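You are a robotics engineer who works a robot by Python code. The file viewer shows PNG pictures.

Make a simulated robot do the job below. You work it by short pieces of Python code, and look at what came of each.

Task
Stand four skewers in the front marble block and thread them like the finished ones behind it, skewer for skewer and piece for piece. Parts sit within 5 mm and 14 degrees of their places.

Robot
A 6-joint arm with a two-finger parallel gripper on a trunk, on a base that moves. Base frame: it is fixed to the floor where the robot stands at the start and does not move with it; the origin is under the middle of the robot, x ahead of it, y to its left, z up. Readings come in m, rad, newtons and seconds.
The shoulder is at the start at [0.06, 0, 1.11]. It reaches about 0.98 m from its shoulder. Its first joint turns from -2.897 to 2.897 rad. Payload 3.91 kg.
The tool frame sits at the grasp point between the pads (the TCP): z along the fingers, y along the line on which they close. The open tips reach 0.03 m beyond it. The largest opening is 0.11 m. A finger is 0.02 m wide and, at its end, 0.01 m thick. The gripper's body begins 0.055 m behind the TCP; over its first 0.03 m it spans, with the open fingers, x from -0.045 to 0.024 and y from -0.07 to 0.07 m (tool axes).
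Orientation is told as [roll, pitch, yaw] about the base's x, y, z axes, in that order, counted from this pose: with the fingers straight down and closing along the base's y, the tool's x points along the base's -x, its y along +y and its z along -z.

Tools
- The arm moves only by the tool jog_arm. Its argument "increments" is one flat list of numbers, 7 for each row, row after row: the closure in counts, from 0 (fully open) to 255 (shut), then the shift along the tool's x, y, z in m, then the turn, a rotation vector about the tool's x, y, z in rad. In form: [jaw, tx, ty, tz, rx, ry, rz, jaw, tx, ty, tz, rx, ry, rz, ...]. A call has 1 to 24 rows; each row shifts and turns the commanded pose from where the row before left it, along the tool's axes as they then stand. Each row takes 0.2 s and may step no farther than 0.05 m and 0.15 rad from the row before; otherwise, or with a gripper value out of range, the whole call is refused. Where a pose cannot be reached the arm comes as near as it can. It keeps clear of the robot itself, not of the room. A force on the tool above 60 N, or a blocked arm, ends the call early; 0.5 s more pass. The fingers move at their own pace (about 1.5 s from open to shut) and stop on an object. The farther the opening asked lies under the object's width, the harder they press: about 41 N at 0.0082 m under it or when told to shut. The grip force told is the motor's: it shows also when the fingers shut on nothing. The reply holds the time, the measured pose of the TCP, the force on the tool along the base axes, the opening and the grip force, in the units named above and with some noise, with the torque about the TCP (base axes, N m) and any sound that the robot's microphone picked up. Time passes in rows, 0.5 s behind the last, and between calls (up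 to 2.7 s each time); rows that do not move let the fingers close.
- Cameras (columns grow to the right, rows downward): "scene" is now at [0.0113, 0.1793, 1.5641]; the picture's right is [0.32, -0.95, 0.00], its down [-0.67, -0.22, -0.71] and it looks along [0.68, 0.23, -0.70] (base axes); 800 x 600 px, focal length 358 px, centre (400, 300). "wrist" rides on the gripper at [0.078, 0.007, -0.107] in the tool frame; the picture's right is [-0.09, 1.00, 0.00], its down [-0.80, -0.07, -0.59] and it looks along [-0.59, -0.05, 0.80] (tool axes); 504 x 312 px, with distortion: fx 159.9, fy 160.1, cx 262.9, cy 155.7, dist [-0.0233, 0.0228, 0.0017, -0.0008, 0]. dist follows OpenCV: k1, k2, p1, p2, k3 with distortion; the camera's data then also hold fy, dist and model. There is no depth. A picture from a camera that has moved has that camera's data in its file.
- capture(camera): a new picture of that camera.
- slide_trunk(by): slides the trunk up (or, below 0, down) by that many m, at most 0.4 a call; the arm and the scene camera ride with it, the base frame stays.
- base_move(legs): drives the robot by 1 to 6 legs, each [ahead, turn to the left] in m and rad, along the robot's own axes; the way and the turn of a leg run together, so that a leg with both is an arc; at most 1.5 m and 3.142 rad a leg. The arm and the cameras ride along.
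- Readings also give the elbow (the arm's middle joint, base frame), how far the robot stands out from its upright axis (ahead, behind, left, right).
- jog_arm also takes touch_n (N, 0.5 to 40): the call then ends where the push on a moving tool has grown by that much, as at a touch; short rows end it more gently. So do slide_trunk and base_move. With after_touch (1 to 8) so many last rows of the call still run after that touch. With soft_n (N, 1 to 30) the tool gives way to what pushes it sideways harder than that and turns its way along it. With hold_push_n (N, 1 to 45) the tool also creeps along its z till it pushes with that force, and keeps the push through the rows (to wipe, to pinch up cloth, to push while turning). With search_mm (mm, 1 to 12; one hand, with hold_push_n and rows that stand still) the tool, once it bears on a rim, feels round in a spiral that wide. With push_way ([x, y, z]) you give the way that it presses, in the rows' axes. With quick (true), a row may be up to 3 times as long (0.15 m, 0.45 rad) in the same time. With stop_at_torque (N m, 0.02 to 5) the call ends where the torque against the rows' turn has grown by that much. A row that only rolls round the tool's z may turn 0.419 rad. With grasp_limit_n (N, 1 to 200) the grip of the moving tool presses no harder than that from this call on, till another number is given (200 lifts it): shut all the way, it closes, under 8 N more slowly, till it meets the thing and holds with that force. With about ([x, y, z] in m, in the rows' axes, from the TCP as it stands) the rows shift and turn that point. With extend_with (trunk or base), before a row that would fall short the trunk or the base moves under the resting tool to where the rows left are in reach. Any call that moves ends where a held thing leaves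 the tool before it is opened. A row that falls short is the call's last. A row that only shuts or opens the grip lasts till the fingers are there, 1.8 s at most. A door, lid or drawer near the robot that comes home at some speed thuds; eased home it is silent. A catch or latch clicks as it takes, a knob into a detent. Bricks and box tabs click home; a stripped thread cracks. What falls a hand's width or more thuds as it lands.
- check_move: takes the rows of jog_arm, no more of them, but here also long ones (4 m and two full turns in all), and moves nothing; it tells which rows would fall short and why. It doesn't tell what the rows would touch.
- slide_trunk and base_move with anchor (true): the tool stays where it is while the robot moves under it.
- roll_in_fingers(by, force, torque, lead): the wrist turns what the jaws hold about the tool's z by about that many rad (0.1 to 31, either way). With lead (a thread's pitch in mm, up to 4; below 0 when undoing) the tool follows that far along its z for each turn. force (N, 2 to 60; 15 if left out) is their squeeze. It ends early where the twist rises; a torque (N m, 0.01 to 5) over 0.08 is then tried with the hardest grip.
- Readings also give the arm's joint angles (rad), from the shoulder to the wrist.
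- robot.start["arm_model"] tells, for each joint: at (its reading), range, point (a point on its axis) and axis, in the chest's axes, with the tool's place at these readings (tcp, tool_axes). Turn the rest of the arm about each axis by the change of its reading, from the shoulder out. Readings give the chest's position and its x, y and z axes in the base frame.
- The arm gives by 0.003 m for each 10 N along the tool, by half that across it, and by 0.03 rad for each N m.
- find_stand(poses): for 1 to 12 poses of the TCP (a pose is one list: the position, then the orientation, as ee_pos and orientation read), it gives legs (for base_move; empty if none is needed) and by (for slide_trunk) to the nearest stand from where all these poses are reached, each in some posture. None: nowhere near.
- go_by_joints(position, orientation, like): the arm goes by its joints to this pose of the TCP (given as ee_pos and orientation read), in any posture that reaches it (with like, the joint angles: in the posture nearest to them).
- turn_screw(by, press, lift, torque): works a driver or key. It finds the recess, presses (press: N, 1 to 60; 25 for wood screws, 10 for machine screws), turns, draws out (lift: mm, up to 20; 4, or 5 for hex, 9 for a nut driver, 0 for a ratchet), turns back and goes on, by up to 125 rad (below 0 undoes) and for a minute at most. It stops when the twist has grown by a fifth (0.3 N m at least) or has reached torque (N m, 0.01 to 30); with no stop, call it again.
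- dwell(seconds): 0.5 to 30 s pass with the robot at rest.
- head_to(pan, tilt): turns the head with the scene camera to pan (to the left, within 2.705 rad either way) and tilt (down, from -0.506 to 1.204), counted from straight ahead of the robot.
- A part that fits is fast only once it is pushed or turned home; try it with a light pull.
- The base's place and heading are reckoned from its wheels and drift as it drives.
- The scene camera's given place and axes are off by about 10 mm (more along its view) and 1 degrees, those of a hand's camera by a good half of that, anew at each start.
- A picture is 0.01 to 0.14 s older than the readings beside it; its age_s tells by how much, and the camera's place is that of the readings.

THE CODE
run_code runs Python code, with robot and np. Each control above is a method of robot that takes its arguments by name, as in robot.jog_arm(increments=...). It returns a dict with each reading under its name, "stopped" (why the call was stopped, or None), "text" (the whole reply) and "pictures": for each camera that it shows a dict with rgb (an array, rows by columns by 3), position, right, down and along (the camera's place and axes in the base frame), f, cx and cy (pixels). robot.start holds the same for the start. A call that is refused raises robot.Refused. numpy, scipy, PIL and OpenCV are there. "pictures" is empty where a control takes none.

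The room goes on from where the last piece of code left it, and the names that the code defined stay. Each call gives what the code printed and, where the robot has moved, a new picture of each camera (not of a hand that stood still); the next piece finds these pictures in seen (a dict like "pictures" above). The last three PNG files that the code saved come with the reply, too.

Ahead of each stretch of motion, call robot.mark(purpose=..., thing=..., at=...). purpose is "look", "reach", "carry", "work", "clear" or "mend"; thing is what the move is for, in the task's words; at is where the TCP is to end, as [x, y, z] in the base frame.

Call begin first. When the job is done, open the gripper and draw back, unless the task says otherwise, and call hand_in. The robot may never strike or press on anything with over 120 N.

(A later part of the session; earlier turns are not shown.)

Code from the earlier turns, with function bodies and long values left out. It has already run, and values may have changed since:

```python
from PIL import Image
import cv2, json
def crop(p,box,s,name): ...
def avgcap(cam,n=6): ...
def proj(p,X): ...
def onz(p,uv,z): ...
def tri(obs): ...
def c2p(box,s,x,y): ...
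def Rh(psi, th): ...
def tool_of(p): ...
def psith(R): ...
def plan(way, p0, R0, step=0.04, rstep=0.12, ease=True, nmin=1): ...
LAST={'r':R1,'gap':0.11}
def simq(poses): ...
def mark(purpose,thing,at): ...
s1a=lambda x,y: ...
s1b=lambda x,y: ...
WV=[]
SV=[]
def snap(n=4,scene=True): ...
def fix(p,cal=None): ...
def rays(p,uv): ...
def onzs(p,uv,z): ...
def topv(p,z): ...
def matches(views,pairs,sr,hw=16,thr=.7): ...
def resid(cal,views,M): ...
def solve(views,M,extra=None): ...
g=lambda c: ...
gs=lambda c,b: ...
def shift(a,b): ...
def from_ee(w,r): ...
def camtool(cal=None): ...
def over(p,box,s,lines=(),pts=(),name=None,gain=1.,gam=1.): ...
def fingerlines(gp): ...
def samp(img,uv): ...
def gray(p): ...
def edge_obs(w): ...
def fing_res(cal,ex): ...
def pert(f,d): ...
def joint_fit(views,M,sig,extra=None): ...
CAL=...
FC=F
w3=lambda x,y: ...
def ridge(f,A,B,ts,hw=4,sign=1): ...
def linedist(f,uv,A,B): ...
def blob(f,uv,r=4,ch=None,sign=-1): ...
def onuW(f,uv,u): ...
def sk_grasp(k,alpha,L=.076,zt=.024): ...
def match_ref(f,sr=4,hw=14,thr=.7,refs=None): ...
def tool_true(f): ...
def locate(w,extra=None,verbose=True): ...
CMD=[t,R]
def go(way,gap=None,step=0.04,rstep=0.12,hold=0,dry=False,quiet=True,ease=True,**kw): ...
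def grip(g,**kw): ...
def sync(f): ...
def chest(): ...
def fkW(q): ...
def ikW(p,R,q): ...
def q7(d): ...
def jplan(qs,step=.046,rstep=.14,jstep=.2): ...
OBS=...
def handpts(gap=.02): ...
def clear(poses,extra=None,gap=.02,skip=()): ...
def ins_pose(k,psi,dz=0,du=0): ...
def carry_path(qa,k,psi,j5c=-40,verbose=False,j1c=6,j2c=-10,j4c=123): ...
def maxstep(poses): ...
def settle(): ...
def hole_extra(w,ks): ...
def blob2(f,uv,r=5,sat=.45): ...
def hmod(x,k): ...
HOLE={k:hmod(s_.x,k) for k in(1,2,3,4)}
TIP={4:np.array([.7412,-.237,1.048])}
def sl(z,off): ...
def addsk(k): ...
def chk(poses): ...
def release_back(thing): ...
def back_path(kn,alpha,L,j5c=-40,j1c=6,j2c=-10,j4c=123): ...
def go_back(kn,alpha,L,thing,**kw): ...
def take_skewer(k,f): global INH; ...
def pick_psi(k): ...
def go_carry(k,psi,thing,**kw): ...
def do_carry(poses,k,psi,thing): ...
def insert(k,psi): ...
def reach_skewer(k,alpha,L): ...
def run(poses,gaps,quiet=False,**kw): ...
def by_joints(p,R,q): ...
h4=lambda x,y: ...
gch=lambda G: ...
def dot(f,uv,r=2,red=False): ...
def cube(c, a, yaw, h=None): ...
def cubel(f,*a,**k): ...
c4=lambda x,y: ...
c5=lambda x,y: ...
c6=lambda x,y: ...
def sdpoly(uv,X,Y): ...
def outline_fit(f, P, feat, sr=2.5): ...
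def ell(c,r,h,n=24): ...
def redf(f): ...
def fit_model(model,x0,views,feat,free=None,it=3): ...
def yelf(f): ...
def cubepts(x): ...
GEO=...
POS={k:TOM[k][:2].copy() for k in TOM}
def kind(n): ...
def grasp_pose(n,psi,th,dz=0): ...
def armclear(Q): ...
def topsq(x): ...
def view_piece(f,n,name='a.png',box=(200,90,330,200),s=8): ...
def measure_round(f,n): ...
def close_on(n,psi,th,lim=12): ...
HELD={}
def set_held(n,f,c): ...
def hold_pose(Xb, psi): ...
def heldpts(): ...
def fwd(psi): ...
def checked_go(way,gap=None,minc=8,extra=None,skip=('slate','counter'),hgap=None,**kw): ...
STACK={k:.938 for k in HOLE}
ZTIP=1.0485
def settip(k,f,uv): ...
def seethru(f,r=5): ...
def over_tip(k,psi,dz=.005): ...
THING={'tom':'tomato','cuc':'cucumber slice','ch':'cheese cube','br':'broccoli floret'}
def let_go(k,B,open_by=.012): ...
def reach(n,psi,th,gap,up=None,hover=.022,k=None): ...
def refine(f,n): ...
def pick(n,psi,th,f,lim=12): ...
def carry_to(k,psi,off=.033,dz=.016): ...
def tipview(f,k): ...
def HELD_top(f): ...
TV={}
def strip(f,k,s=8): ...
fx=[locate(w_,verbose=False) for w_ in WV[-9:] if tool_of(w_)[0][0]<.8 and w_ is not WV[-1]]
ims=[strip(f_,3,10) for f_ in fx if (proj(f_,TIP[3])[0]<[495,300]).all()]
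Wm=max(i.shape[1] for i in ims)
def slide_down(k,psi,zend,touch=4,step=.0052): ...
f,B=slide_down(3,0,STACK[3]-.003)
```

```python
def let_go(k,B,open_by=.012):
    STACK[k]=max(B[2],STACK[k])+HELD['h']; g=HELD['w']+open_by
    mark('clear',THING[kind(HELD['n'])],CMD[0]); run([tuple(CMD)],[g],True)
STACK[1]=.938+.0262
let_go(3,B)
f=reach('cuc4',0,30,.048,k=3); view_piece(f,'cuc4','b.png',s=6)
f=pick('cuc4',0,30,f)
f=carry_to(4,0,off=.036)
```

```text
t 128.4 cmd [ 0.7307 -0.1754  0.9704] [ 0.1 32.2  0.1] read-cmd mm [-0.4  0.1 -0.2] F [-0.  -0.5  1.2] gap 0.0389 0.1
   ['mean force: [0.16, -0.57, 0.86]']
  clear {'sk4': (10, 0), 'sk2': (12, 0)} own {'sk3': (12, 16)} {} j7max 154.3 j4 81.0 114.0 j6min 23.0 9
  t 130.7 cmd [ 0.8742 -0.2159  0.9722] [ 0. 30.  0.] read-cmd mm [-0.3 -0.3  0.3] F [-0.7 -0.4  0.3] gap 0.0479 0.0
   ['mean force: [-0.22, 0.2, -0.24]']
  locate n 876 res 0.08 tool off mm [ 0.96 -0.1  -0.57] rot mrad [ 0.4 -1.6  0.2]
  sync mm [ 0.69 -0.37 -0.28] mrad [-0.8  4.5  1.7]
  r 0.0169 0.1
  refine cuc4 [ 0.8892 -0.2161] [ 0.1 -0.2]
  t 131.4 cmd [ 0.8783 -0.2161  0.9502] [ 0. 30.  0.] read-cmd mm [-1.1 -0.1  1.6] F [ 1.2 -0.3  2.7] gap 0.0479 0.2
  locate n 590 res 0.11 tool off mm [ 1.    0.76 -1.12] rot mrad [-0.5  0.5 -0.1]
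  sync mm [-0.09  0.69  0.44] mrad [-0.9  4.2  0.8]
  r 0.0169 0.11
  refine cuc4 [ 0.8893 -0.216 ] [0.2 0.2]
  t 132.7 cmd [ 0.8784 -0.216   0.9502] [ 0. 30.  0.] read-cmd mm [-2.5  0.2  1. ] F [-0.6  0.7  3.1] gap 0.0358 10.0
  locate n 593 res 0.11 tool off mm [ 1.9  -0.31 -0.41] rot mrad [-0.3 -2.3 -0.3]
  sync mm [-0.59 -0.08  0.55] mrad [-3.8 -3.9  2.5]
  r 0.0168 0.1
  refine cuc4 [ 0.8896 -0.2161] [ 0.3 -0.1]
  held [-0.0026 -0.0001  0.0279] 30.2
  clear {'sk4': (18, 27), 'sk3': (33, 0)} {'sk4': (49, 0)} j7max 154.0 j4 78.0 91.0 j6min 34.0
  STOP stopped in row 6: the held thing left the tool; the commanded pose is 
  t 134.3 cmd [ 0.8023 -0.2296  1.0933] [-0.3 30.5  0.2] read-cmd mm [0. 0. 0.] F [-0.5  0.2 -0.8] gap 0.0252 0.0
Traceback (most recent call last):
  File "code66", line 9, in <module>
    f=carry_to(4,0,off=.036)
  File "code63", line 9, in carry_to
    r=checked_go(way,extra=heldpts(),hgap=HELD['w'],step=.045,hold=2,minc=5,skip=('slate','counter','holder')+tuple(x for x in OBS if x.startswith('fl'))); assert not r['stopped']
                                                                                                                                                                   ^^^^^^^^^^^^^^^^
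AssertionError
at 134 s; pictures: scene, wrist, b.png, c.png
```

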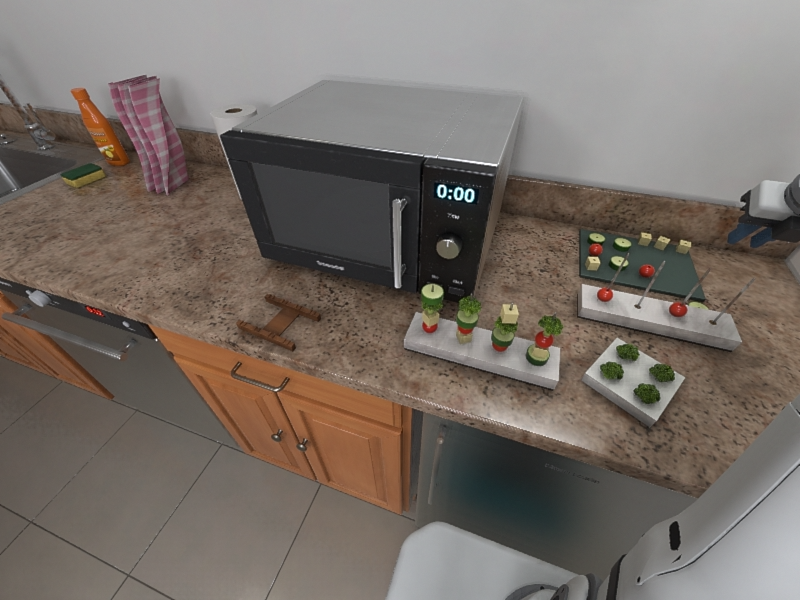

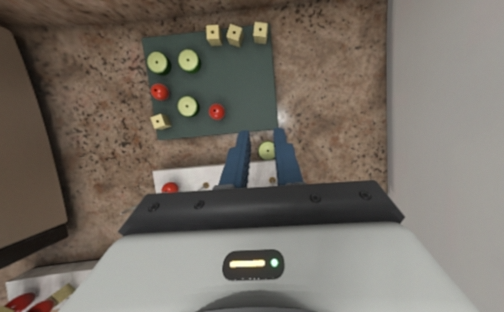

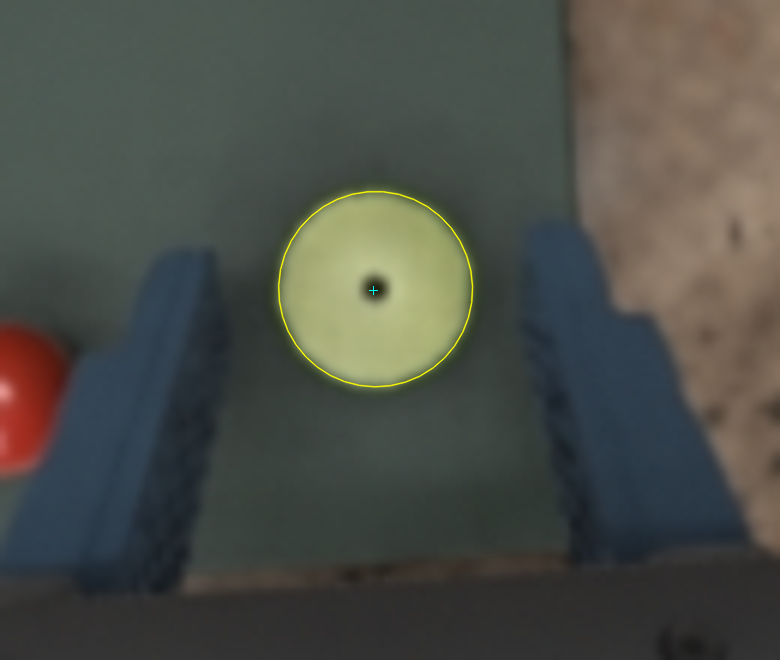

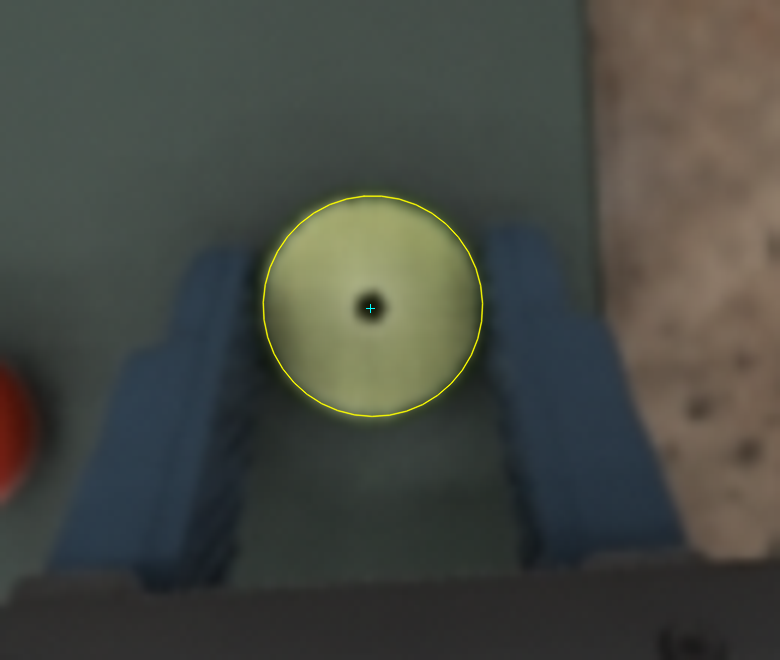

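```python
print(LAST['r']['text'])
w=snap(6); f=locate(w); sync(f)
over(f,(220,90,320,195),9,[],[proj(f,x[k])[0] for k in HOLE for x in(TIP,HOLE)],name='a.png')
crop(SV[-1],(630,240,770,360),8,'b.png')
X=onz(f,dot(f,(267.5,150),3),.922); print(X)
fs=fix(SV[-1]); print(proj(fs,X))
```

```text
clock: 134.3
ee_pos: [0.8369, 0.0084, 1.0904]
orientation: [0.0, 0.526, -2.858]
wrist_force: [-0.5, 0.1, -0.8]
moment: [-0.01, 0.0, 0.02]
finger_gap: 0.0252
grasp_force: 0.0
joint angles: [0.384, 0.363, 0.0, 1.48, 0.251, 0.817, 2.644]
elbow: [0.3738, 0.0111, 1.3308]
joints allow a turn about the tool's z of: [0.349, -5.585]
trunk travel left (down, up): [-0.396, 0.214]
robot x, y, heading: [0.1366, 0.0109, 0.298]
stands out: [0.693, 0.26, 0.267, 0.263]
chest position: [0.1376, 0.0095, 0.9715]
chest axes: [[0.9564, 0.2922, -0.0001], [-0.2922, 0.9564, 0.0001], [0.0001, -0.0001, 1.0]]
head pan, tilt: [0.323, 0.777]
stopped in row 6: the held thing left the tool; the commanded pose is now the measured one
  locate n 1302 res 0.05 tool off mm [-0.47 -0.62  0.15] rot mrad [ 0.8 -2.2  0.2]
  sync mm [ 4.12 -1.04 -2.45] mrad [3.  5.  0.1]
[ 0.7978 -0.2288  0.922 ]
[[696.4268 306.5084]]
at 135 s; pictures: a.png, b.png
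```

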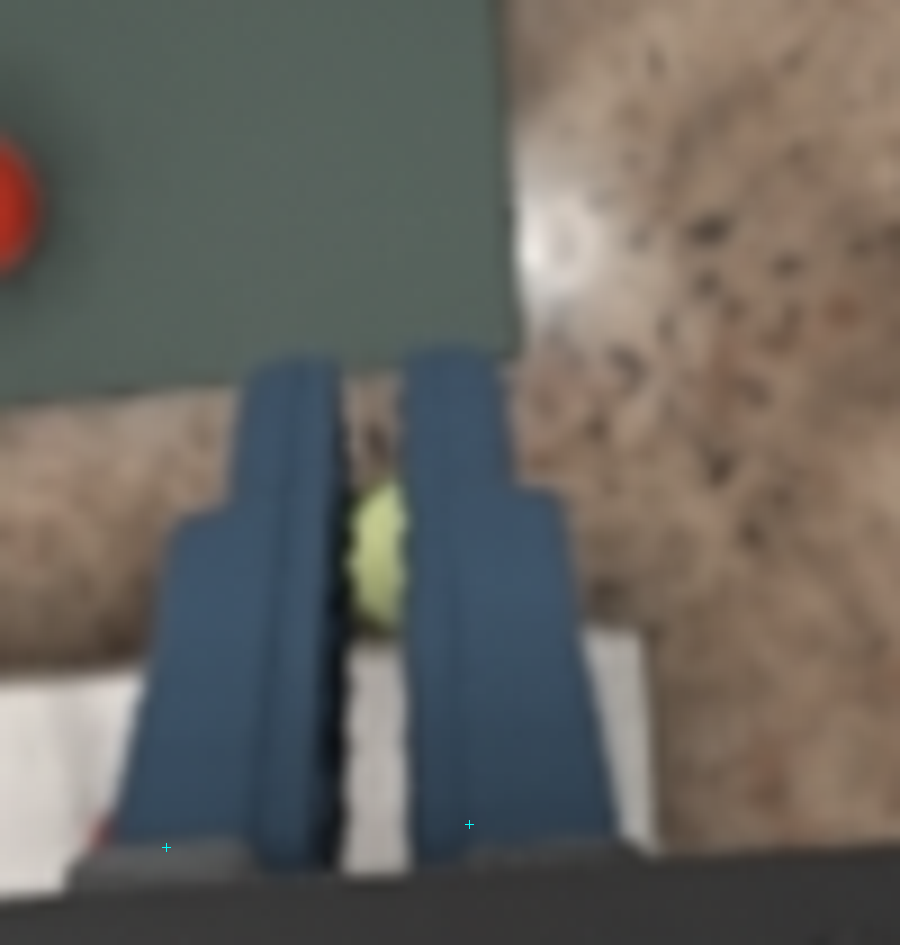

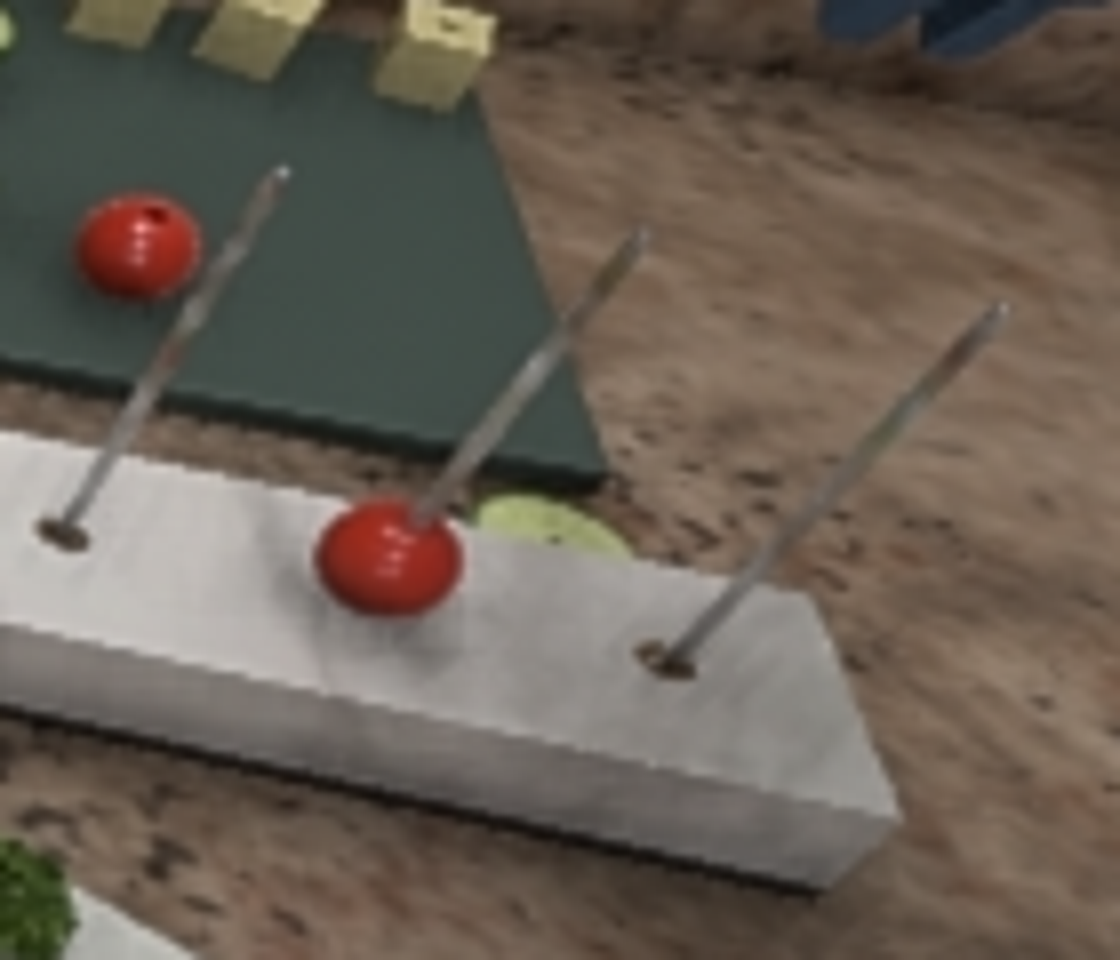

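```python
X=onz(fs,c2p((630,240),8,555,540),.9225); print(X)
LAST['gap']=.005
POS['cuc4']=np.array([.7972,-.2318])
GEO['cuc'].update(h=.015,zc=.9258)
def vgrasp(xy,psi,th,zlow): 
    R=Rh(psi,th); low=min((R@[s_*.01,0,.03])[2] for s_ in(1,-1)); off=R@[0,0,.024]; return np.array([xy[0]-off[0],xy[1]-off[1],zlow-low])
pg=vgrasp(POS['cuc4'],3,-6,.910); print(pg)
mark('mend','cucumber slice',pg)
way=[(np.array([.802,-.232,1.075]),2,2),(pg+[.002,0,.075],3,-6),(pg+[0,0,.03],3,-6)]
r=checked_go(way,gap=.05,hgap=.05,step=.035,hold=2,minc=5)
w=snap(); f=locate(w); sync(f)
a=np.linspace(0,6.29,40); ring=lambda c,r_,z:np.c_[c[0]+r_*np.cos(a),c[1]+r_*np.sin(a),0*a+z]
over(f,(200,70,330,195),8,[proj(f,ring(POS['cuc4'],.017,.9225))],name='a.png'); crop(SV[-1],(630,200,800,360),6,'b.png')
```

```text
[ 0.7971 -0.2327  0.9225]
[ 0.7997 -0.2317  0.9409]
  clear {'blk': (9, 29), 'sk4': (13, 29), 'sk3': (32, 29)} {} j7max 159.8 j4 58.0 83.0 j6min 49.0
  t 137.9 cmd [ 0.7997 -0.2317  0.9709] [ 3. -6.  0.] read-cmd mm [-1.1  2.6 -0.4] F [ 0.4  1.2 -0.7] gap 0.0499 0.1
   ['mean force: [-0.41, 0.04, -0.26]']
  locate n 316 res 0.08 tool off mm [ 2.12 -1.07 -0.29] rot mrad [ 0.6 -1.4  1.4]
  sync mm [ 1.01  1.55 -0.67] mrad [ 1.3 -2.   2.4]
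at 138 s; pictures: scene, wrist, a.png, b.png
```

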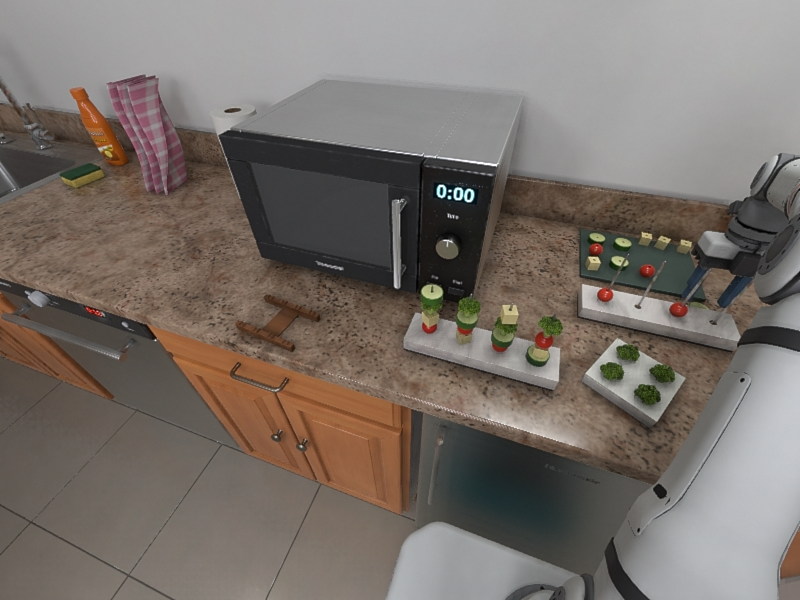

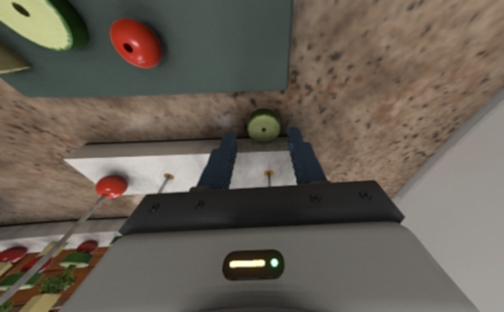

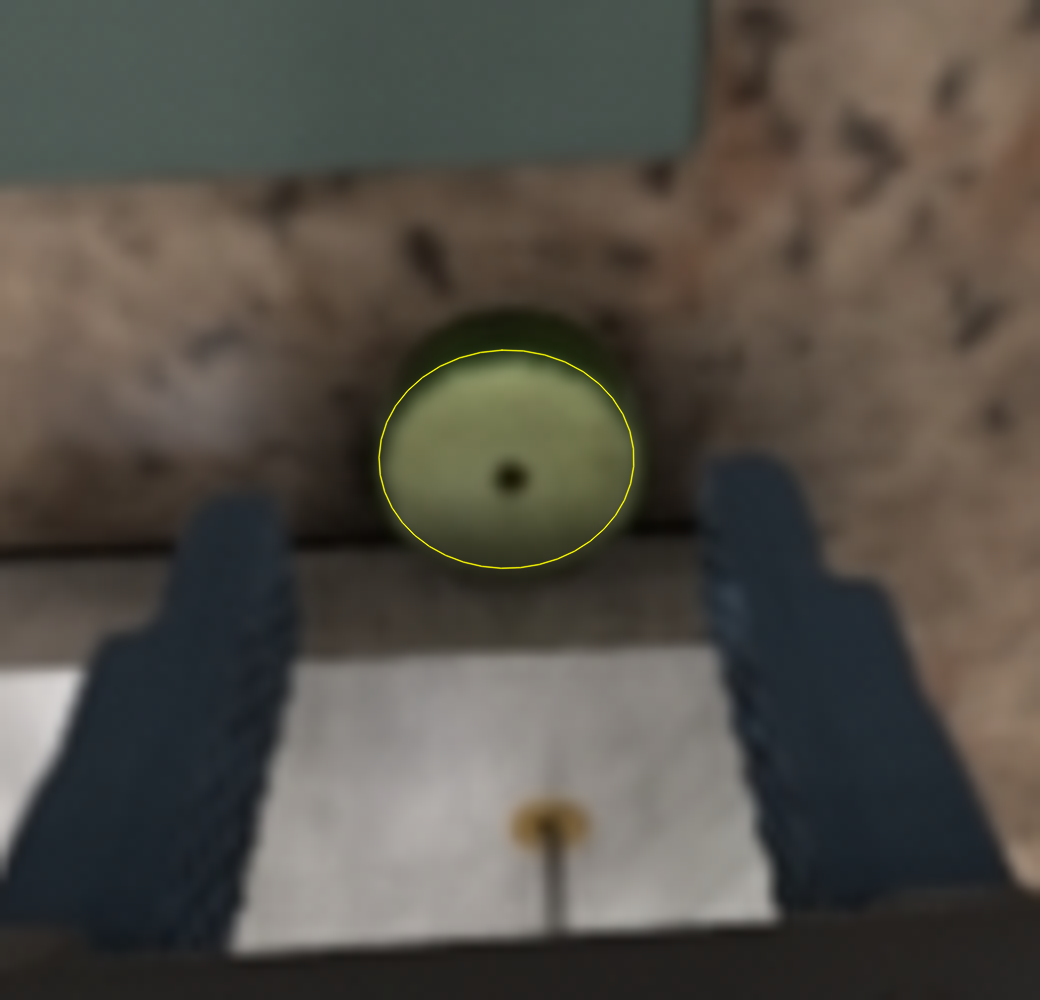

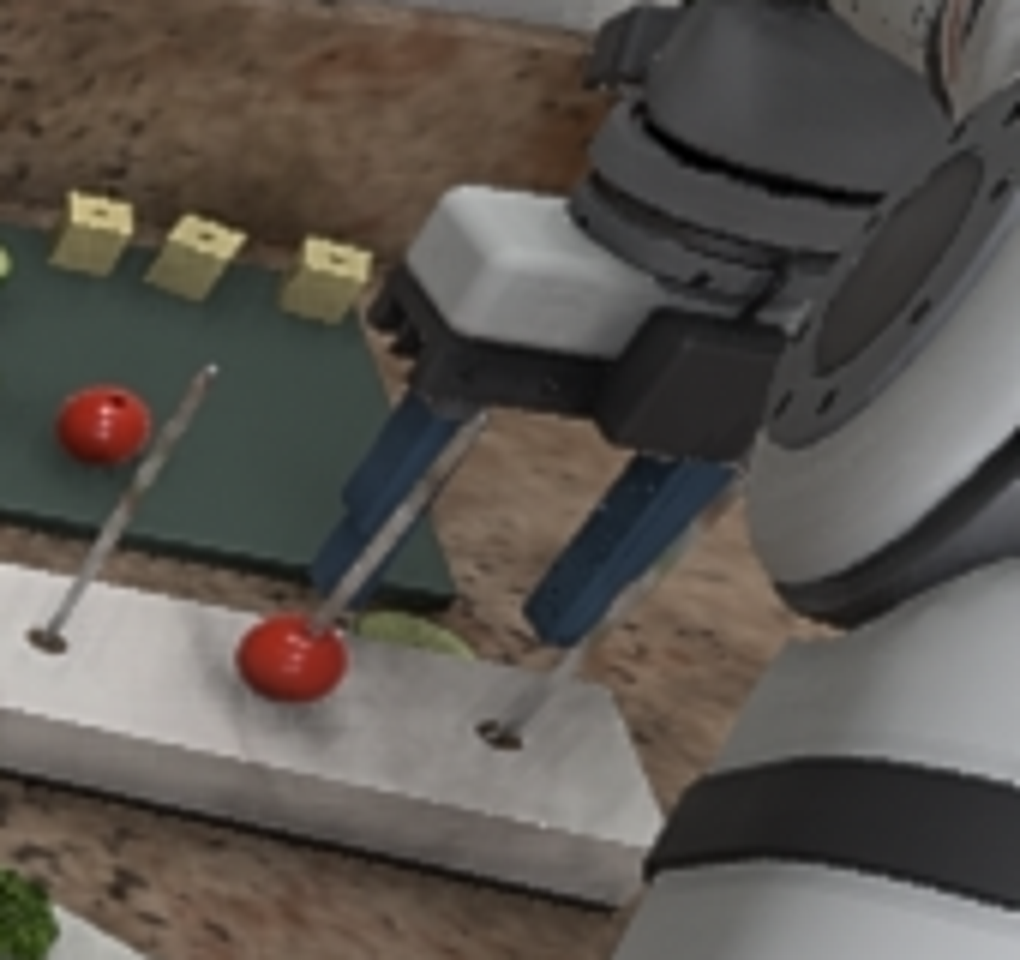

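```python
uW=dot(f,c2p((200,70),8,510,478),2)
X,er=tri([(f,uW),(fs,c2p((630,240),8,555,540))]); print(X,er)
POS['cuc4']=X[:2].copy(); ZC4=X[2]
pg=vgrasp(POS['cuc4'],3,-6,.9105)
r=go([(pg+[0,0,.018],3,-6),(pg,3,-6)],step=.006,touch_n=2.5,ease=False)
w=snap(); f=locate(w); sync(f); print('lowest',min((CMD[0]+CMD[1]@[s_*.01,0,.03])[2] for s_ in(1,-1)))
u2=dot(f,proj(f,X)[0],3); print(onz(f,u2,ZC4))
over(f,(200,70,330,195),8,[proj(f,ring(POS['cuc4'],.017,ZC4))],name='a.png');
```

```text
[ 0.796  -0.2322  0.9233] [array([-0.1, -0. ]), array([0.1, 0. ])]
  t 139.4 cmd [ 0.7985 -0.2321  0.9414] [ 3. -6.  0.] read-cmd mm [-2.2 -1.5  1.1] F [-0.8 -0.5 -0.3] gap 0.0499 0.0
  locate n 199 res 0.07 tool off mm [ 2.4  1.1 -1.8] rot mrad [ 2.   0.1 -1.8]
  sync mm [ 0.22 -0.44 -0.71] mrad [ 2.1 -0.9  2.3]
lowest 0.909793299473731
[ 0.7959 -0.2323  0.9233]
at 139 s; pictures: scene, wrist, a.png
```

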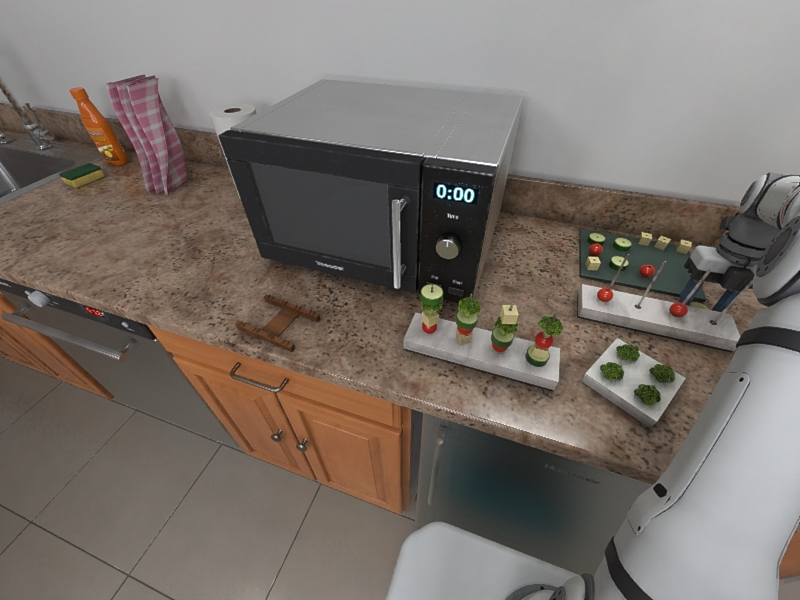

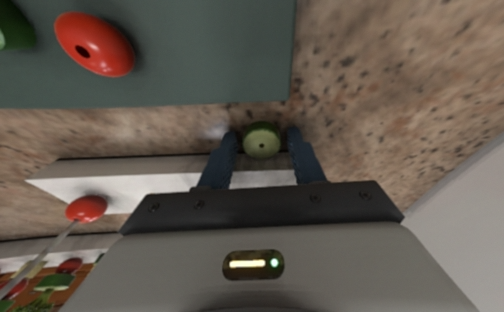

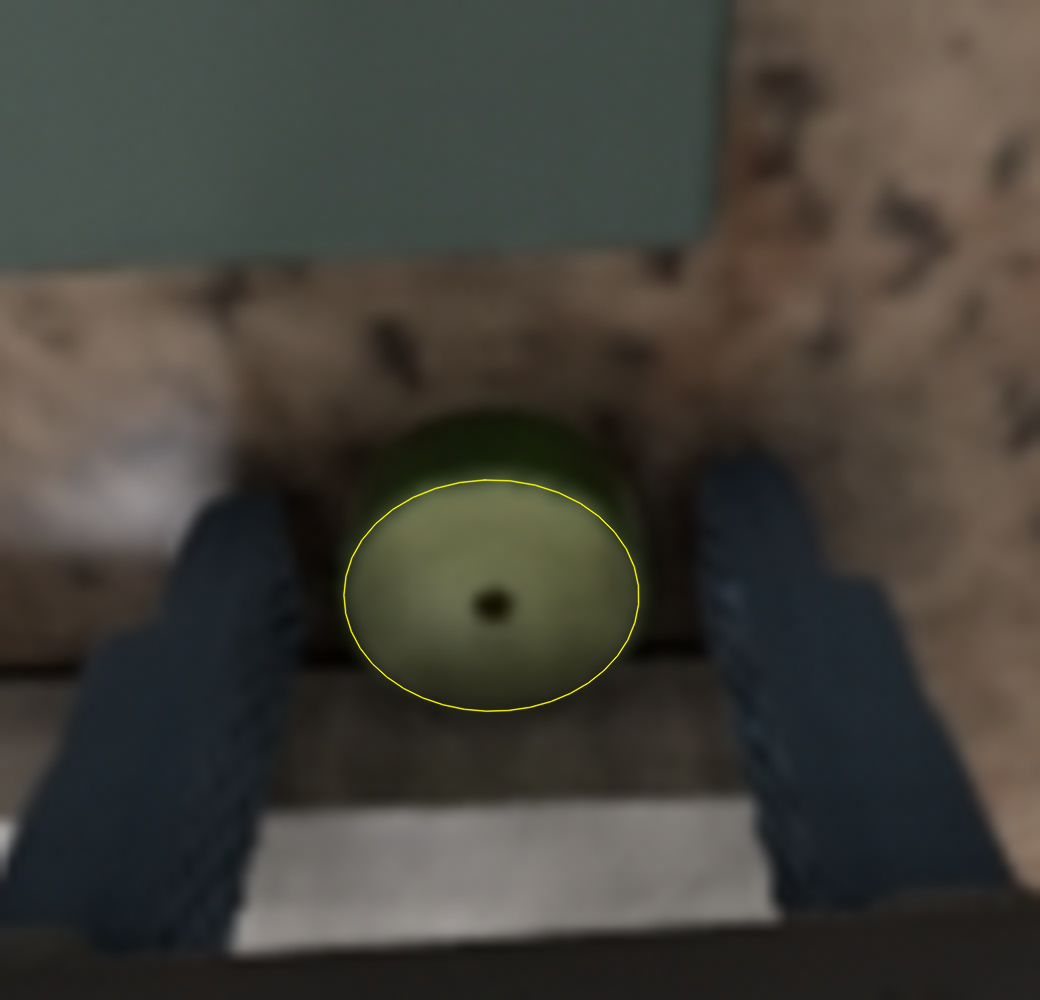

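```python
GEO['cuc'].update(h=.016,zc=.9256)
grip(0.0,grasp_limit_n=25); w=snap(); f=locate(w); sync(f); t,R=tool_true(f)
u2=dot(f,proj(f,X)[0],3); X2=onz(f,u2,ZC4); print(X2,u2)
HELD.clear(); HELD.update(n='cuc4',c=R.T@(X2-[0,0,.008]-t),ax=R.T@[0,0,1.],h=.016,w=.036,th=psith(R)[1]); HELD['b']=HELD['c']-HELD['ax']*.008; print(HELD['c'])
ima=over(f,(225,105,305,175),9,[proj(f,ring(X2,.017,ZC4))],gam=.7)
ob=hold_pose(TIP[3]+fwd(3)*.0+[0,0,.036],3); p0=CMD[0].copy()
mark('carry','cucumber slice',hold_pose(np.r_[HOLE[3][:2],STACK[3]],3)[0])
r=checked_go([(p0+[.002,0,.03],3,ob[2])],step=.012,extra=heldpts(),hgap=.036,minc=0,hold=1); w=snap(); f=locate(w); sync(f); t,R=tool_true(f)
top=HELD_top(f); imb=over(f,(225,105,305,175),9,[proj(f,ring(top,.017,top[2]))],gam=.7); print(dot(f,u2,3))
Image.fromarray(np.hstack([ima,imb])).save('a.png')
```

```text
t 140.6 cmd [ 0.7987 -0.2325  0.9407] [ 3.1 -5.9 -0.1] read-cmd mm [-2.6 -1.3  2.3] F [-0.2  0.1  0.7] gap 0.0343 22.0
   ['mean force: [0.01, 0.09, 0.26]']
  locate n 209 res 0.07 tool off mm [ 2.45  1.04 -1.84] rot mrad [ 2.   0.4 -2. ]
  sync mm [-0.12 -0.23  0.48] mrad [-0.   0.5 -0.1]
[ 0.7965 -0.2327  0.9233] [261.2095 144.1816]
[ 0.0006 -0.0001  0.0259]
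  clear {'blk': (1, 0), 'sk4': (12, 0), 'sk3': (31, 0)} {} j7max 159.7 j4 65.0 68.0 j6min 76.0
  t 141.8 cmd [ 0.8006 -0.2327  0.9711] [ 3. -6.  0.] read-cmd mm [-2.   0.5  0.9] F [-0.8  0.7 -0.3] gap 0.0343 22.1
  locate n 331 res 0.09 tool off mm [ 1.74 -0.09 -0.5 ] rot mrad [-0.5 -2.5  0.7]
  sync mm [-0.22  0.37  0.38] mrad [ 1.5 -2.3  2.7]
[261.1595 144.3316]
at 142 s; pictures: scene, wrist, a.png
```

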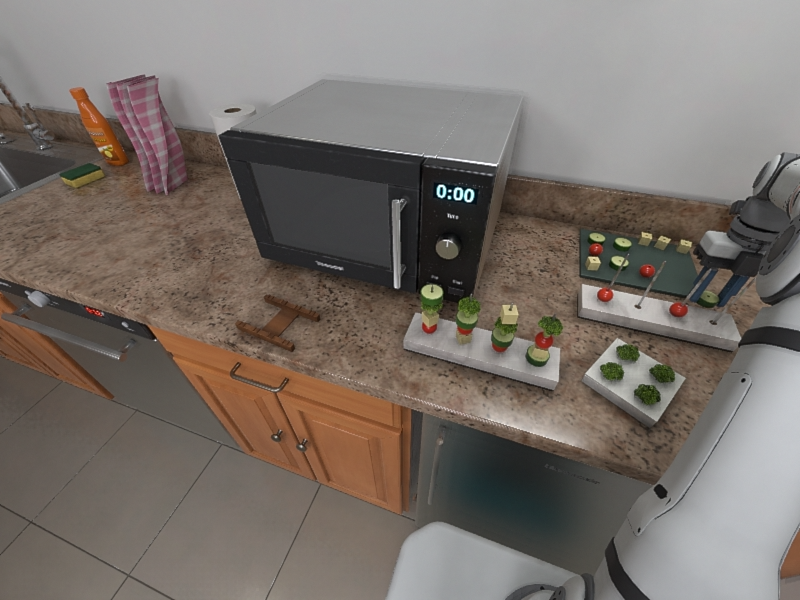

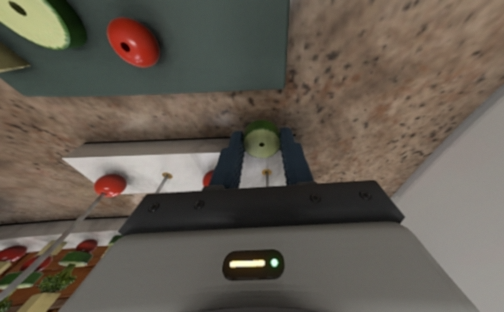

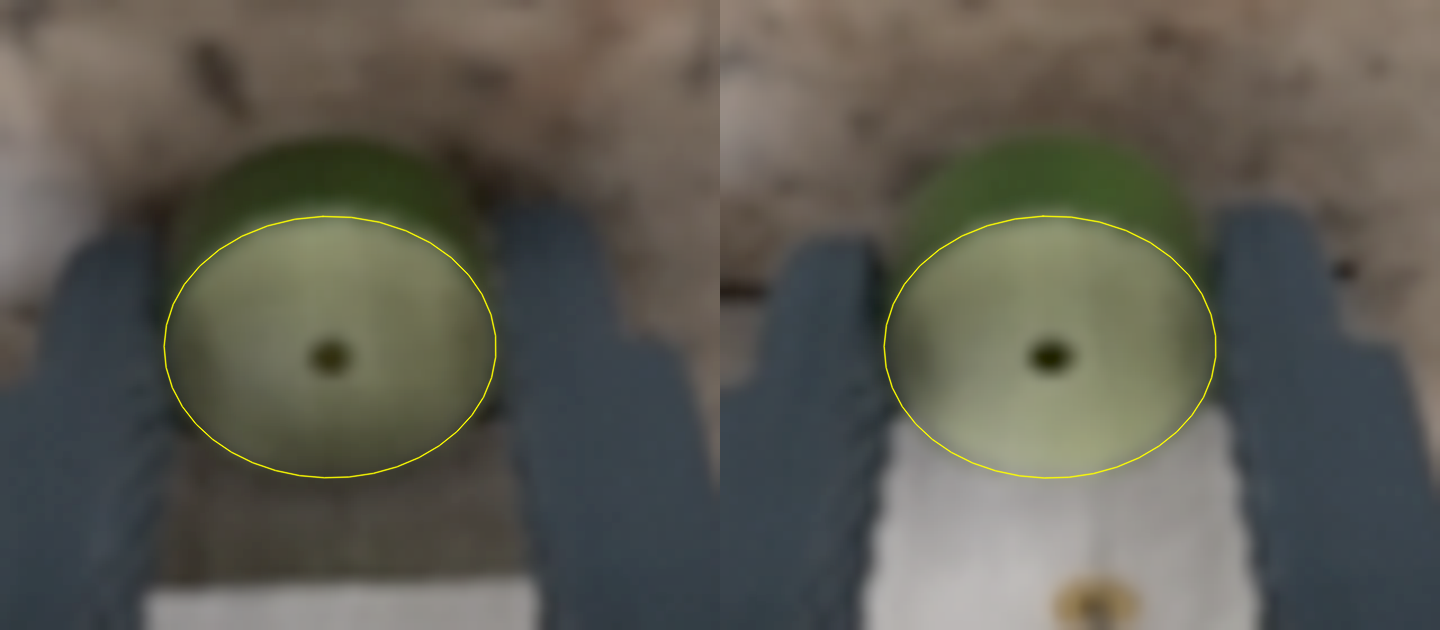

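```python
HELD['c']=HELD['c']+[.0005,0,0]; HELD['b']=HELD['c']-HELD['ax']*.008
ob=hold_pose(TIP[3]+fwd(3)*.056+[0,0,.012],3); p0=CMD[0].copy()
r=checked_go([(np.r_[p0[0],p0[1]+.015,1.03],3,ob[2]),ob],step=.03,extra=heldpts(),hgap=.036,minc=8,hold=2); assert not r['stopped']
w=snap(6); f=locate(w); sync(f)
TV['box']=(200,115,340,200); TV['f']=f
over(f,TV['box'],10,[],[proj(f,x[k])[0] for k in HOLE for x in(TIP,HOLE)]+[proj(f,HELD_top(f))[0]],name='a.png')
fs=fix(SV[-1]); over(fs,(680,245,760,325),10,[],[proj(fs,TIP[3])[0]],name='b.png');
```

```text
clear {'blk': (9, 0), 'sk4': (13, 0), 'sk3': (28, 16), 'sk2': (42, 17)} {} j7max 164.5 j4 56.0 65.0 j6min 80.0
  t 143.5 cmd [ 0.7945 -0.1687  1.0944] [ 3. -6.  0.] read-cmd mm [-0.9 -0.4  1.1] F [ 0.2  0.3 -0.2] gap 0.0343 22.7
   ['mean force: [-0.19, -0.22, -0.05]']
  locate n 722 res 0.07 tool off mm [ 2.33 -0.51 -0.55] rot mrad [ 0.2 -1.2  0.8]
  sync mm [ 1.44 -0.91  0.51] mrad [-0.7  6.9 -3.8]
at 144 s; pictures: scene, wrist, a.png, b.png
```

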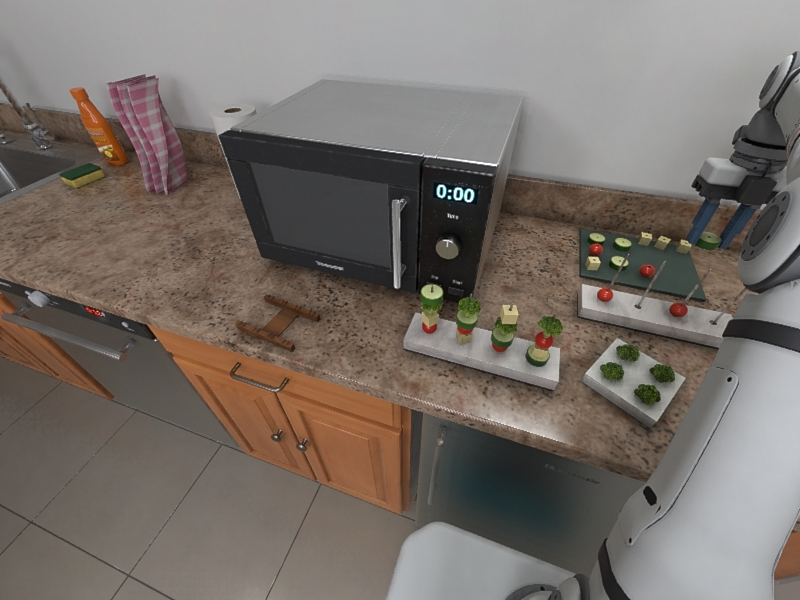

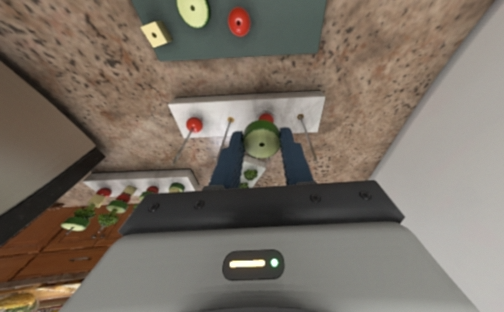

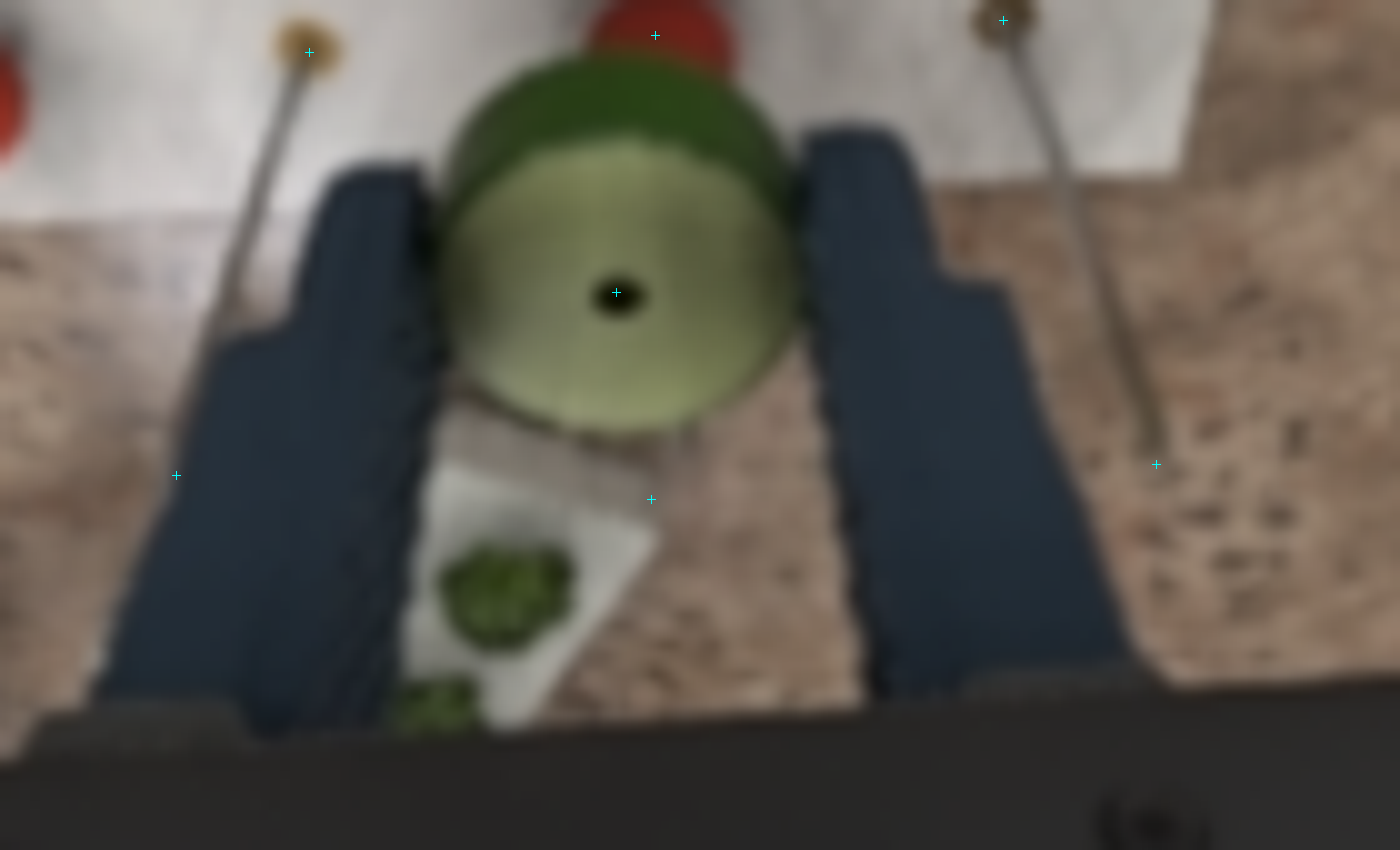

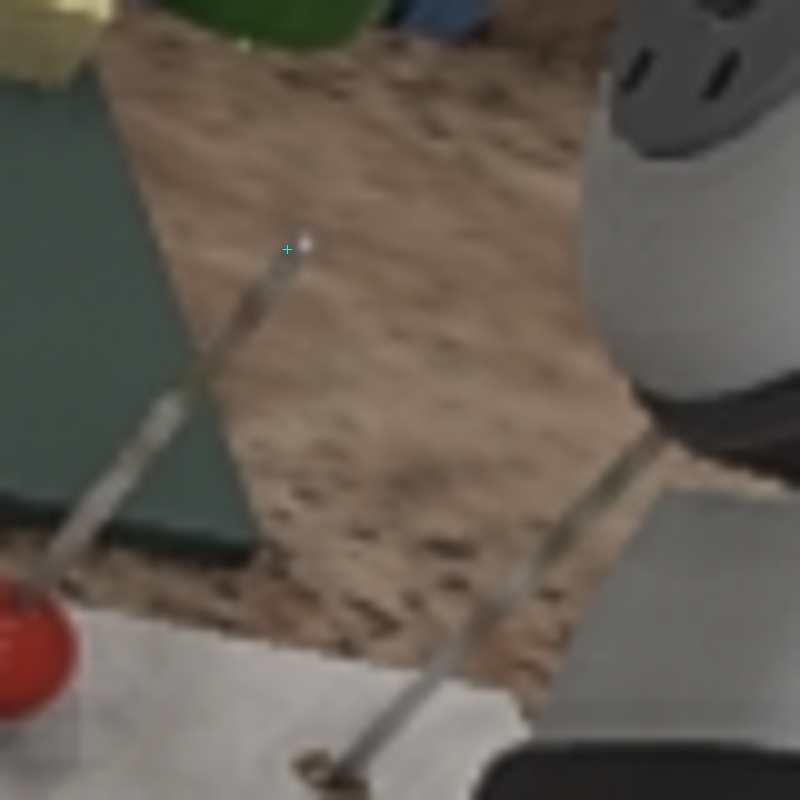

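```python
uS=c2p((680,245),10,305,242); Xs=onz(fs,uS,ZTIP-.0005); print(Xs,(Xs-HOLE[3])*1000)
w=avgcap('wrist',16); f2=dict(f); f2['rgb']=w['rgb']
box=(250,148,285,175)
G=f2['rgb'].astype(float); ch=(G[...,0]-G[...,2])/(G.sum(2)); 
def norm(A,box): 
    B=A[box[1]:box[3],box[0]:box[2]]; lo,hi=np.percentile(B,[3,97]); return dict(rgb=np.repeat(np.clip((A-lo)/(hi-lo)*255,0,255)[...,None],3,2).astype(np.uint8))
# the same view rendered from an earlier picture without the skewer
Y,Xp=np.mgrid[0:312,0:504]; Pw=onzs(f2,np.c_[Xp.ravel(),Y.ravel()],CAL[12]); uvb=proj(FC[1],Pw).reshape(312,504,2).astype(np.float32)
bg=dict(rgb=cv2.remap(FC[1]['rgb'],uvb[...,0],uvb[...,1],cv2.INTER_CUBIC))
pts=[proj(f,Xs)[0]]
Image.fromarray(np.hstack([over(f2,box,16,[],pts,gain=1.5),over(norm(ch,box),box,16,[],pts),over(bg,box,16,[],pts,gain=1.2)])).save('a.png'); print(pts)
```

```text
[ 0.7408 -0.1752  1.048 ] [ -0.4298  -0.5948 110.0186]
[array([267.3136, 162.0138])]
at 144 s; pictures: a.png
```

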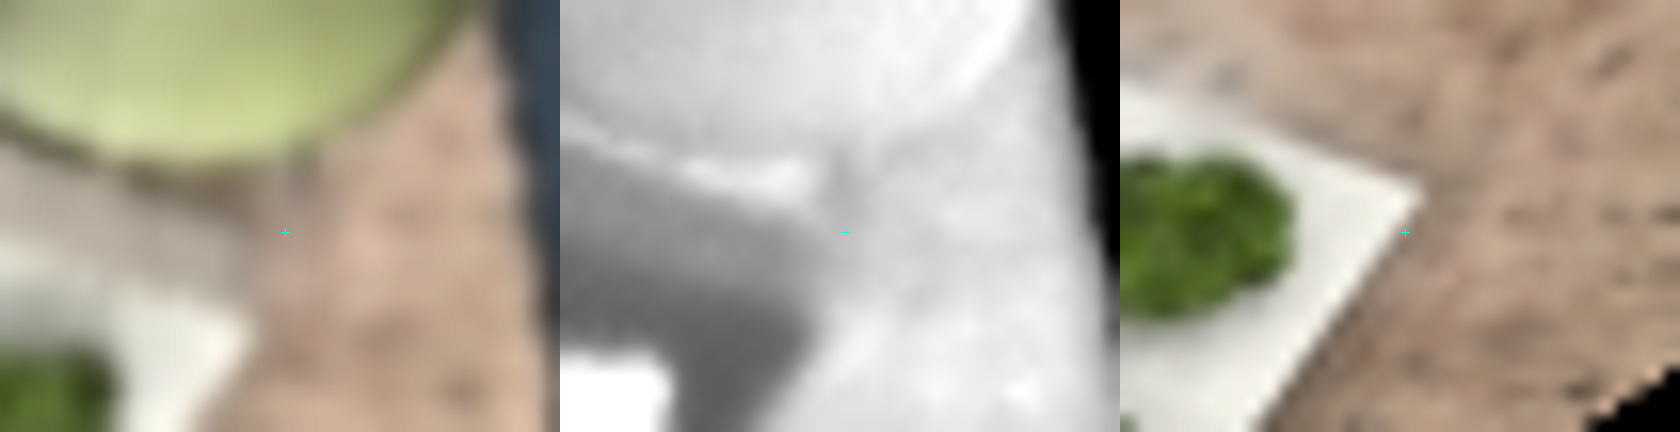

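```python
TIP[3]=np.array([.7410,-.1752,ZTIP])
def over_tip(k,psi,dz=.004):
    pp=hold_pose(TIP[k]+[0,0,dz],psi)
    go([(pp[0]+[0,0,.007]+(CMD[0]-pp[0])*[.25,.25,0],psi,pp[2]),pp],step=.018,hold=2); w=snap(); f=locate(w); sync(f); tipview(f,k); return f
f=over_tip(3,3)
```

```text
t 145.0 cmd [ 0.7426 -0.1752  1.0864] [ 3. -6.  0.] read-cmd mm [-3.5  1.5 -0.8] F [ 0.5 -0.1  0.6] gap 0.0343 22.4
   ['mean force: [-0.21, 0.03, -0.2]']
  locate n 570 res 0.09 tool off mm [ 3.24 -0.48  0.31] rot mrad [ 0.4 -1.7  1.5]
  sync mm [-0.31  1.   -0.46] mrad [ 1.4 -1.9 -3.6]
  hole-tip mm [-0.2  1.1  3.5]
at 145 s; pictures: scene, wrist, a.png
```

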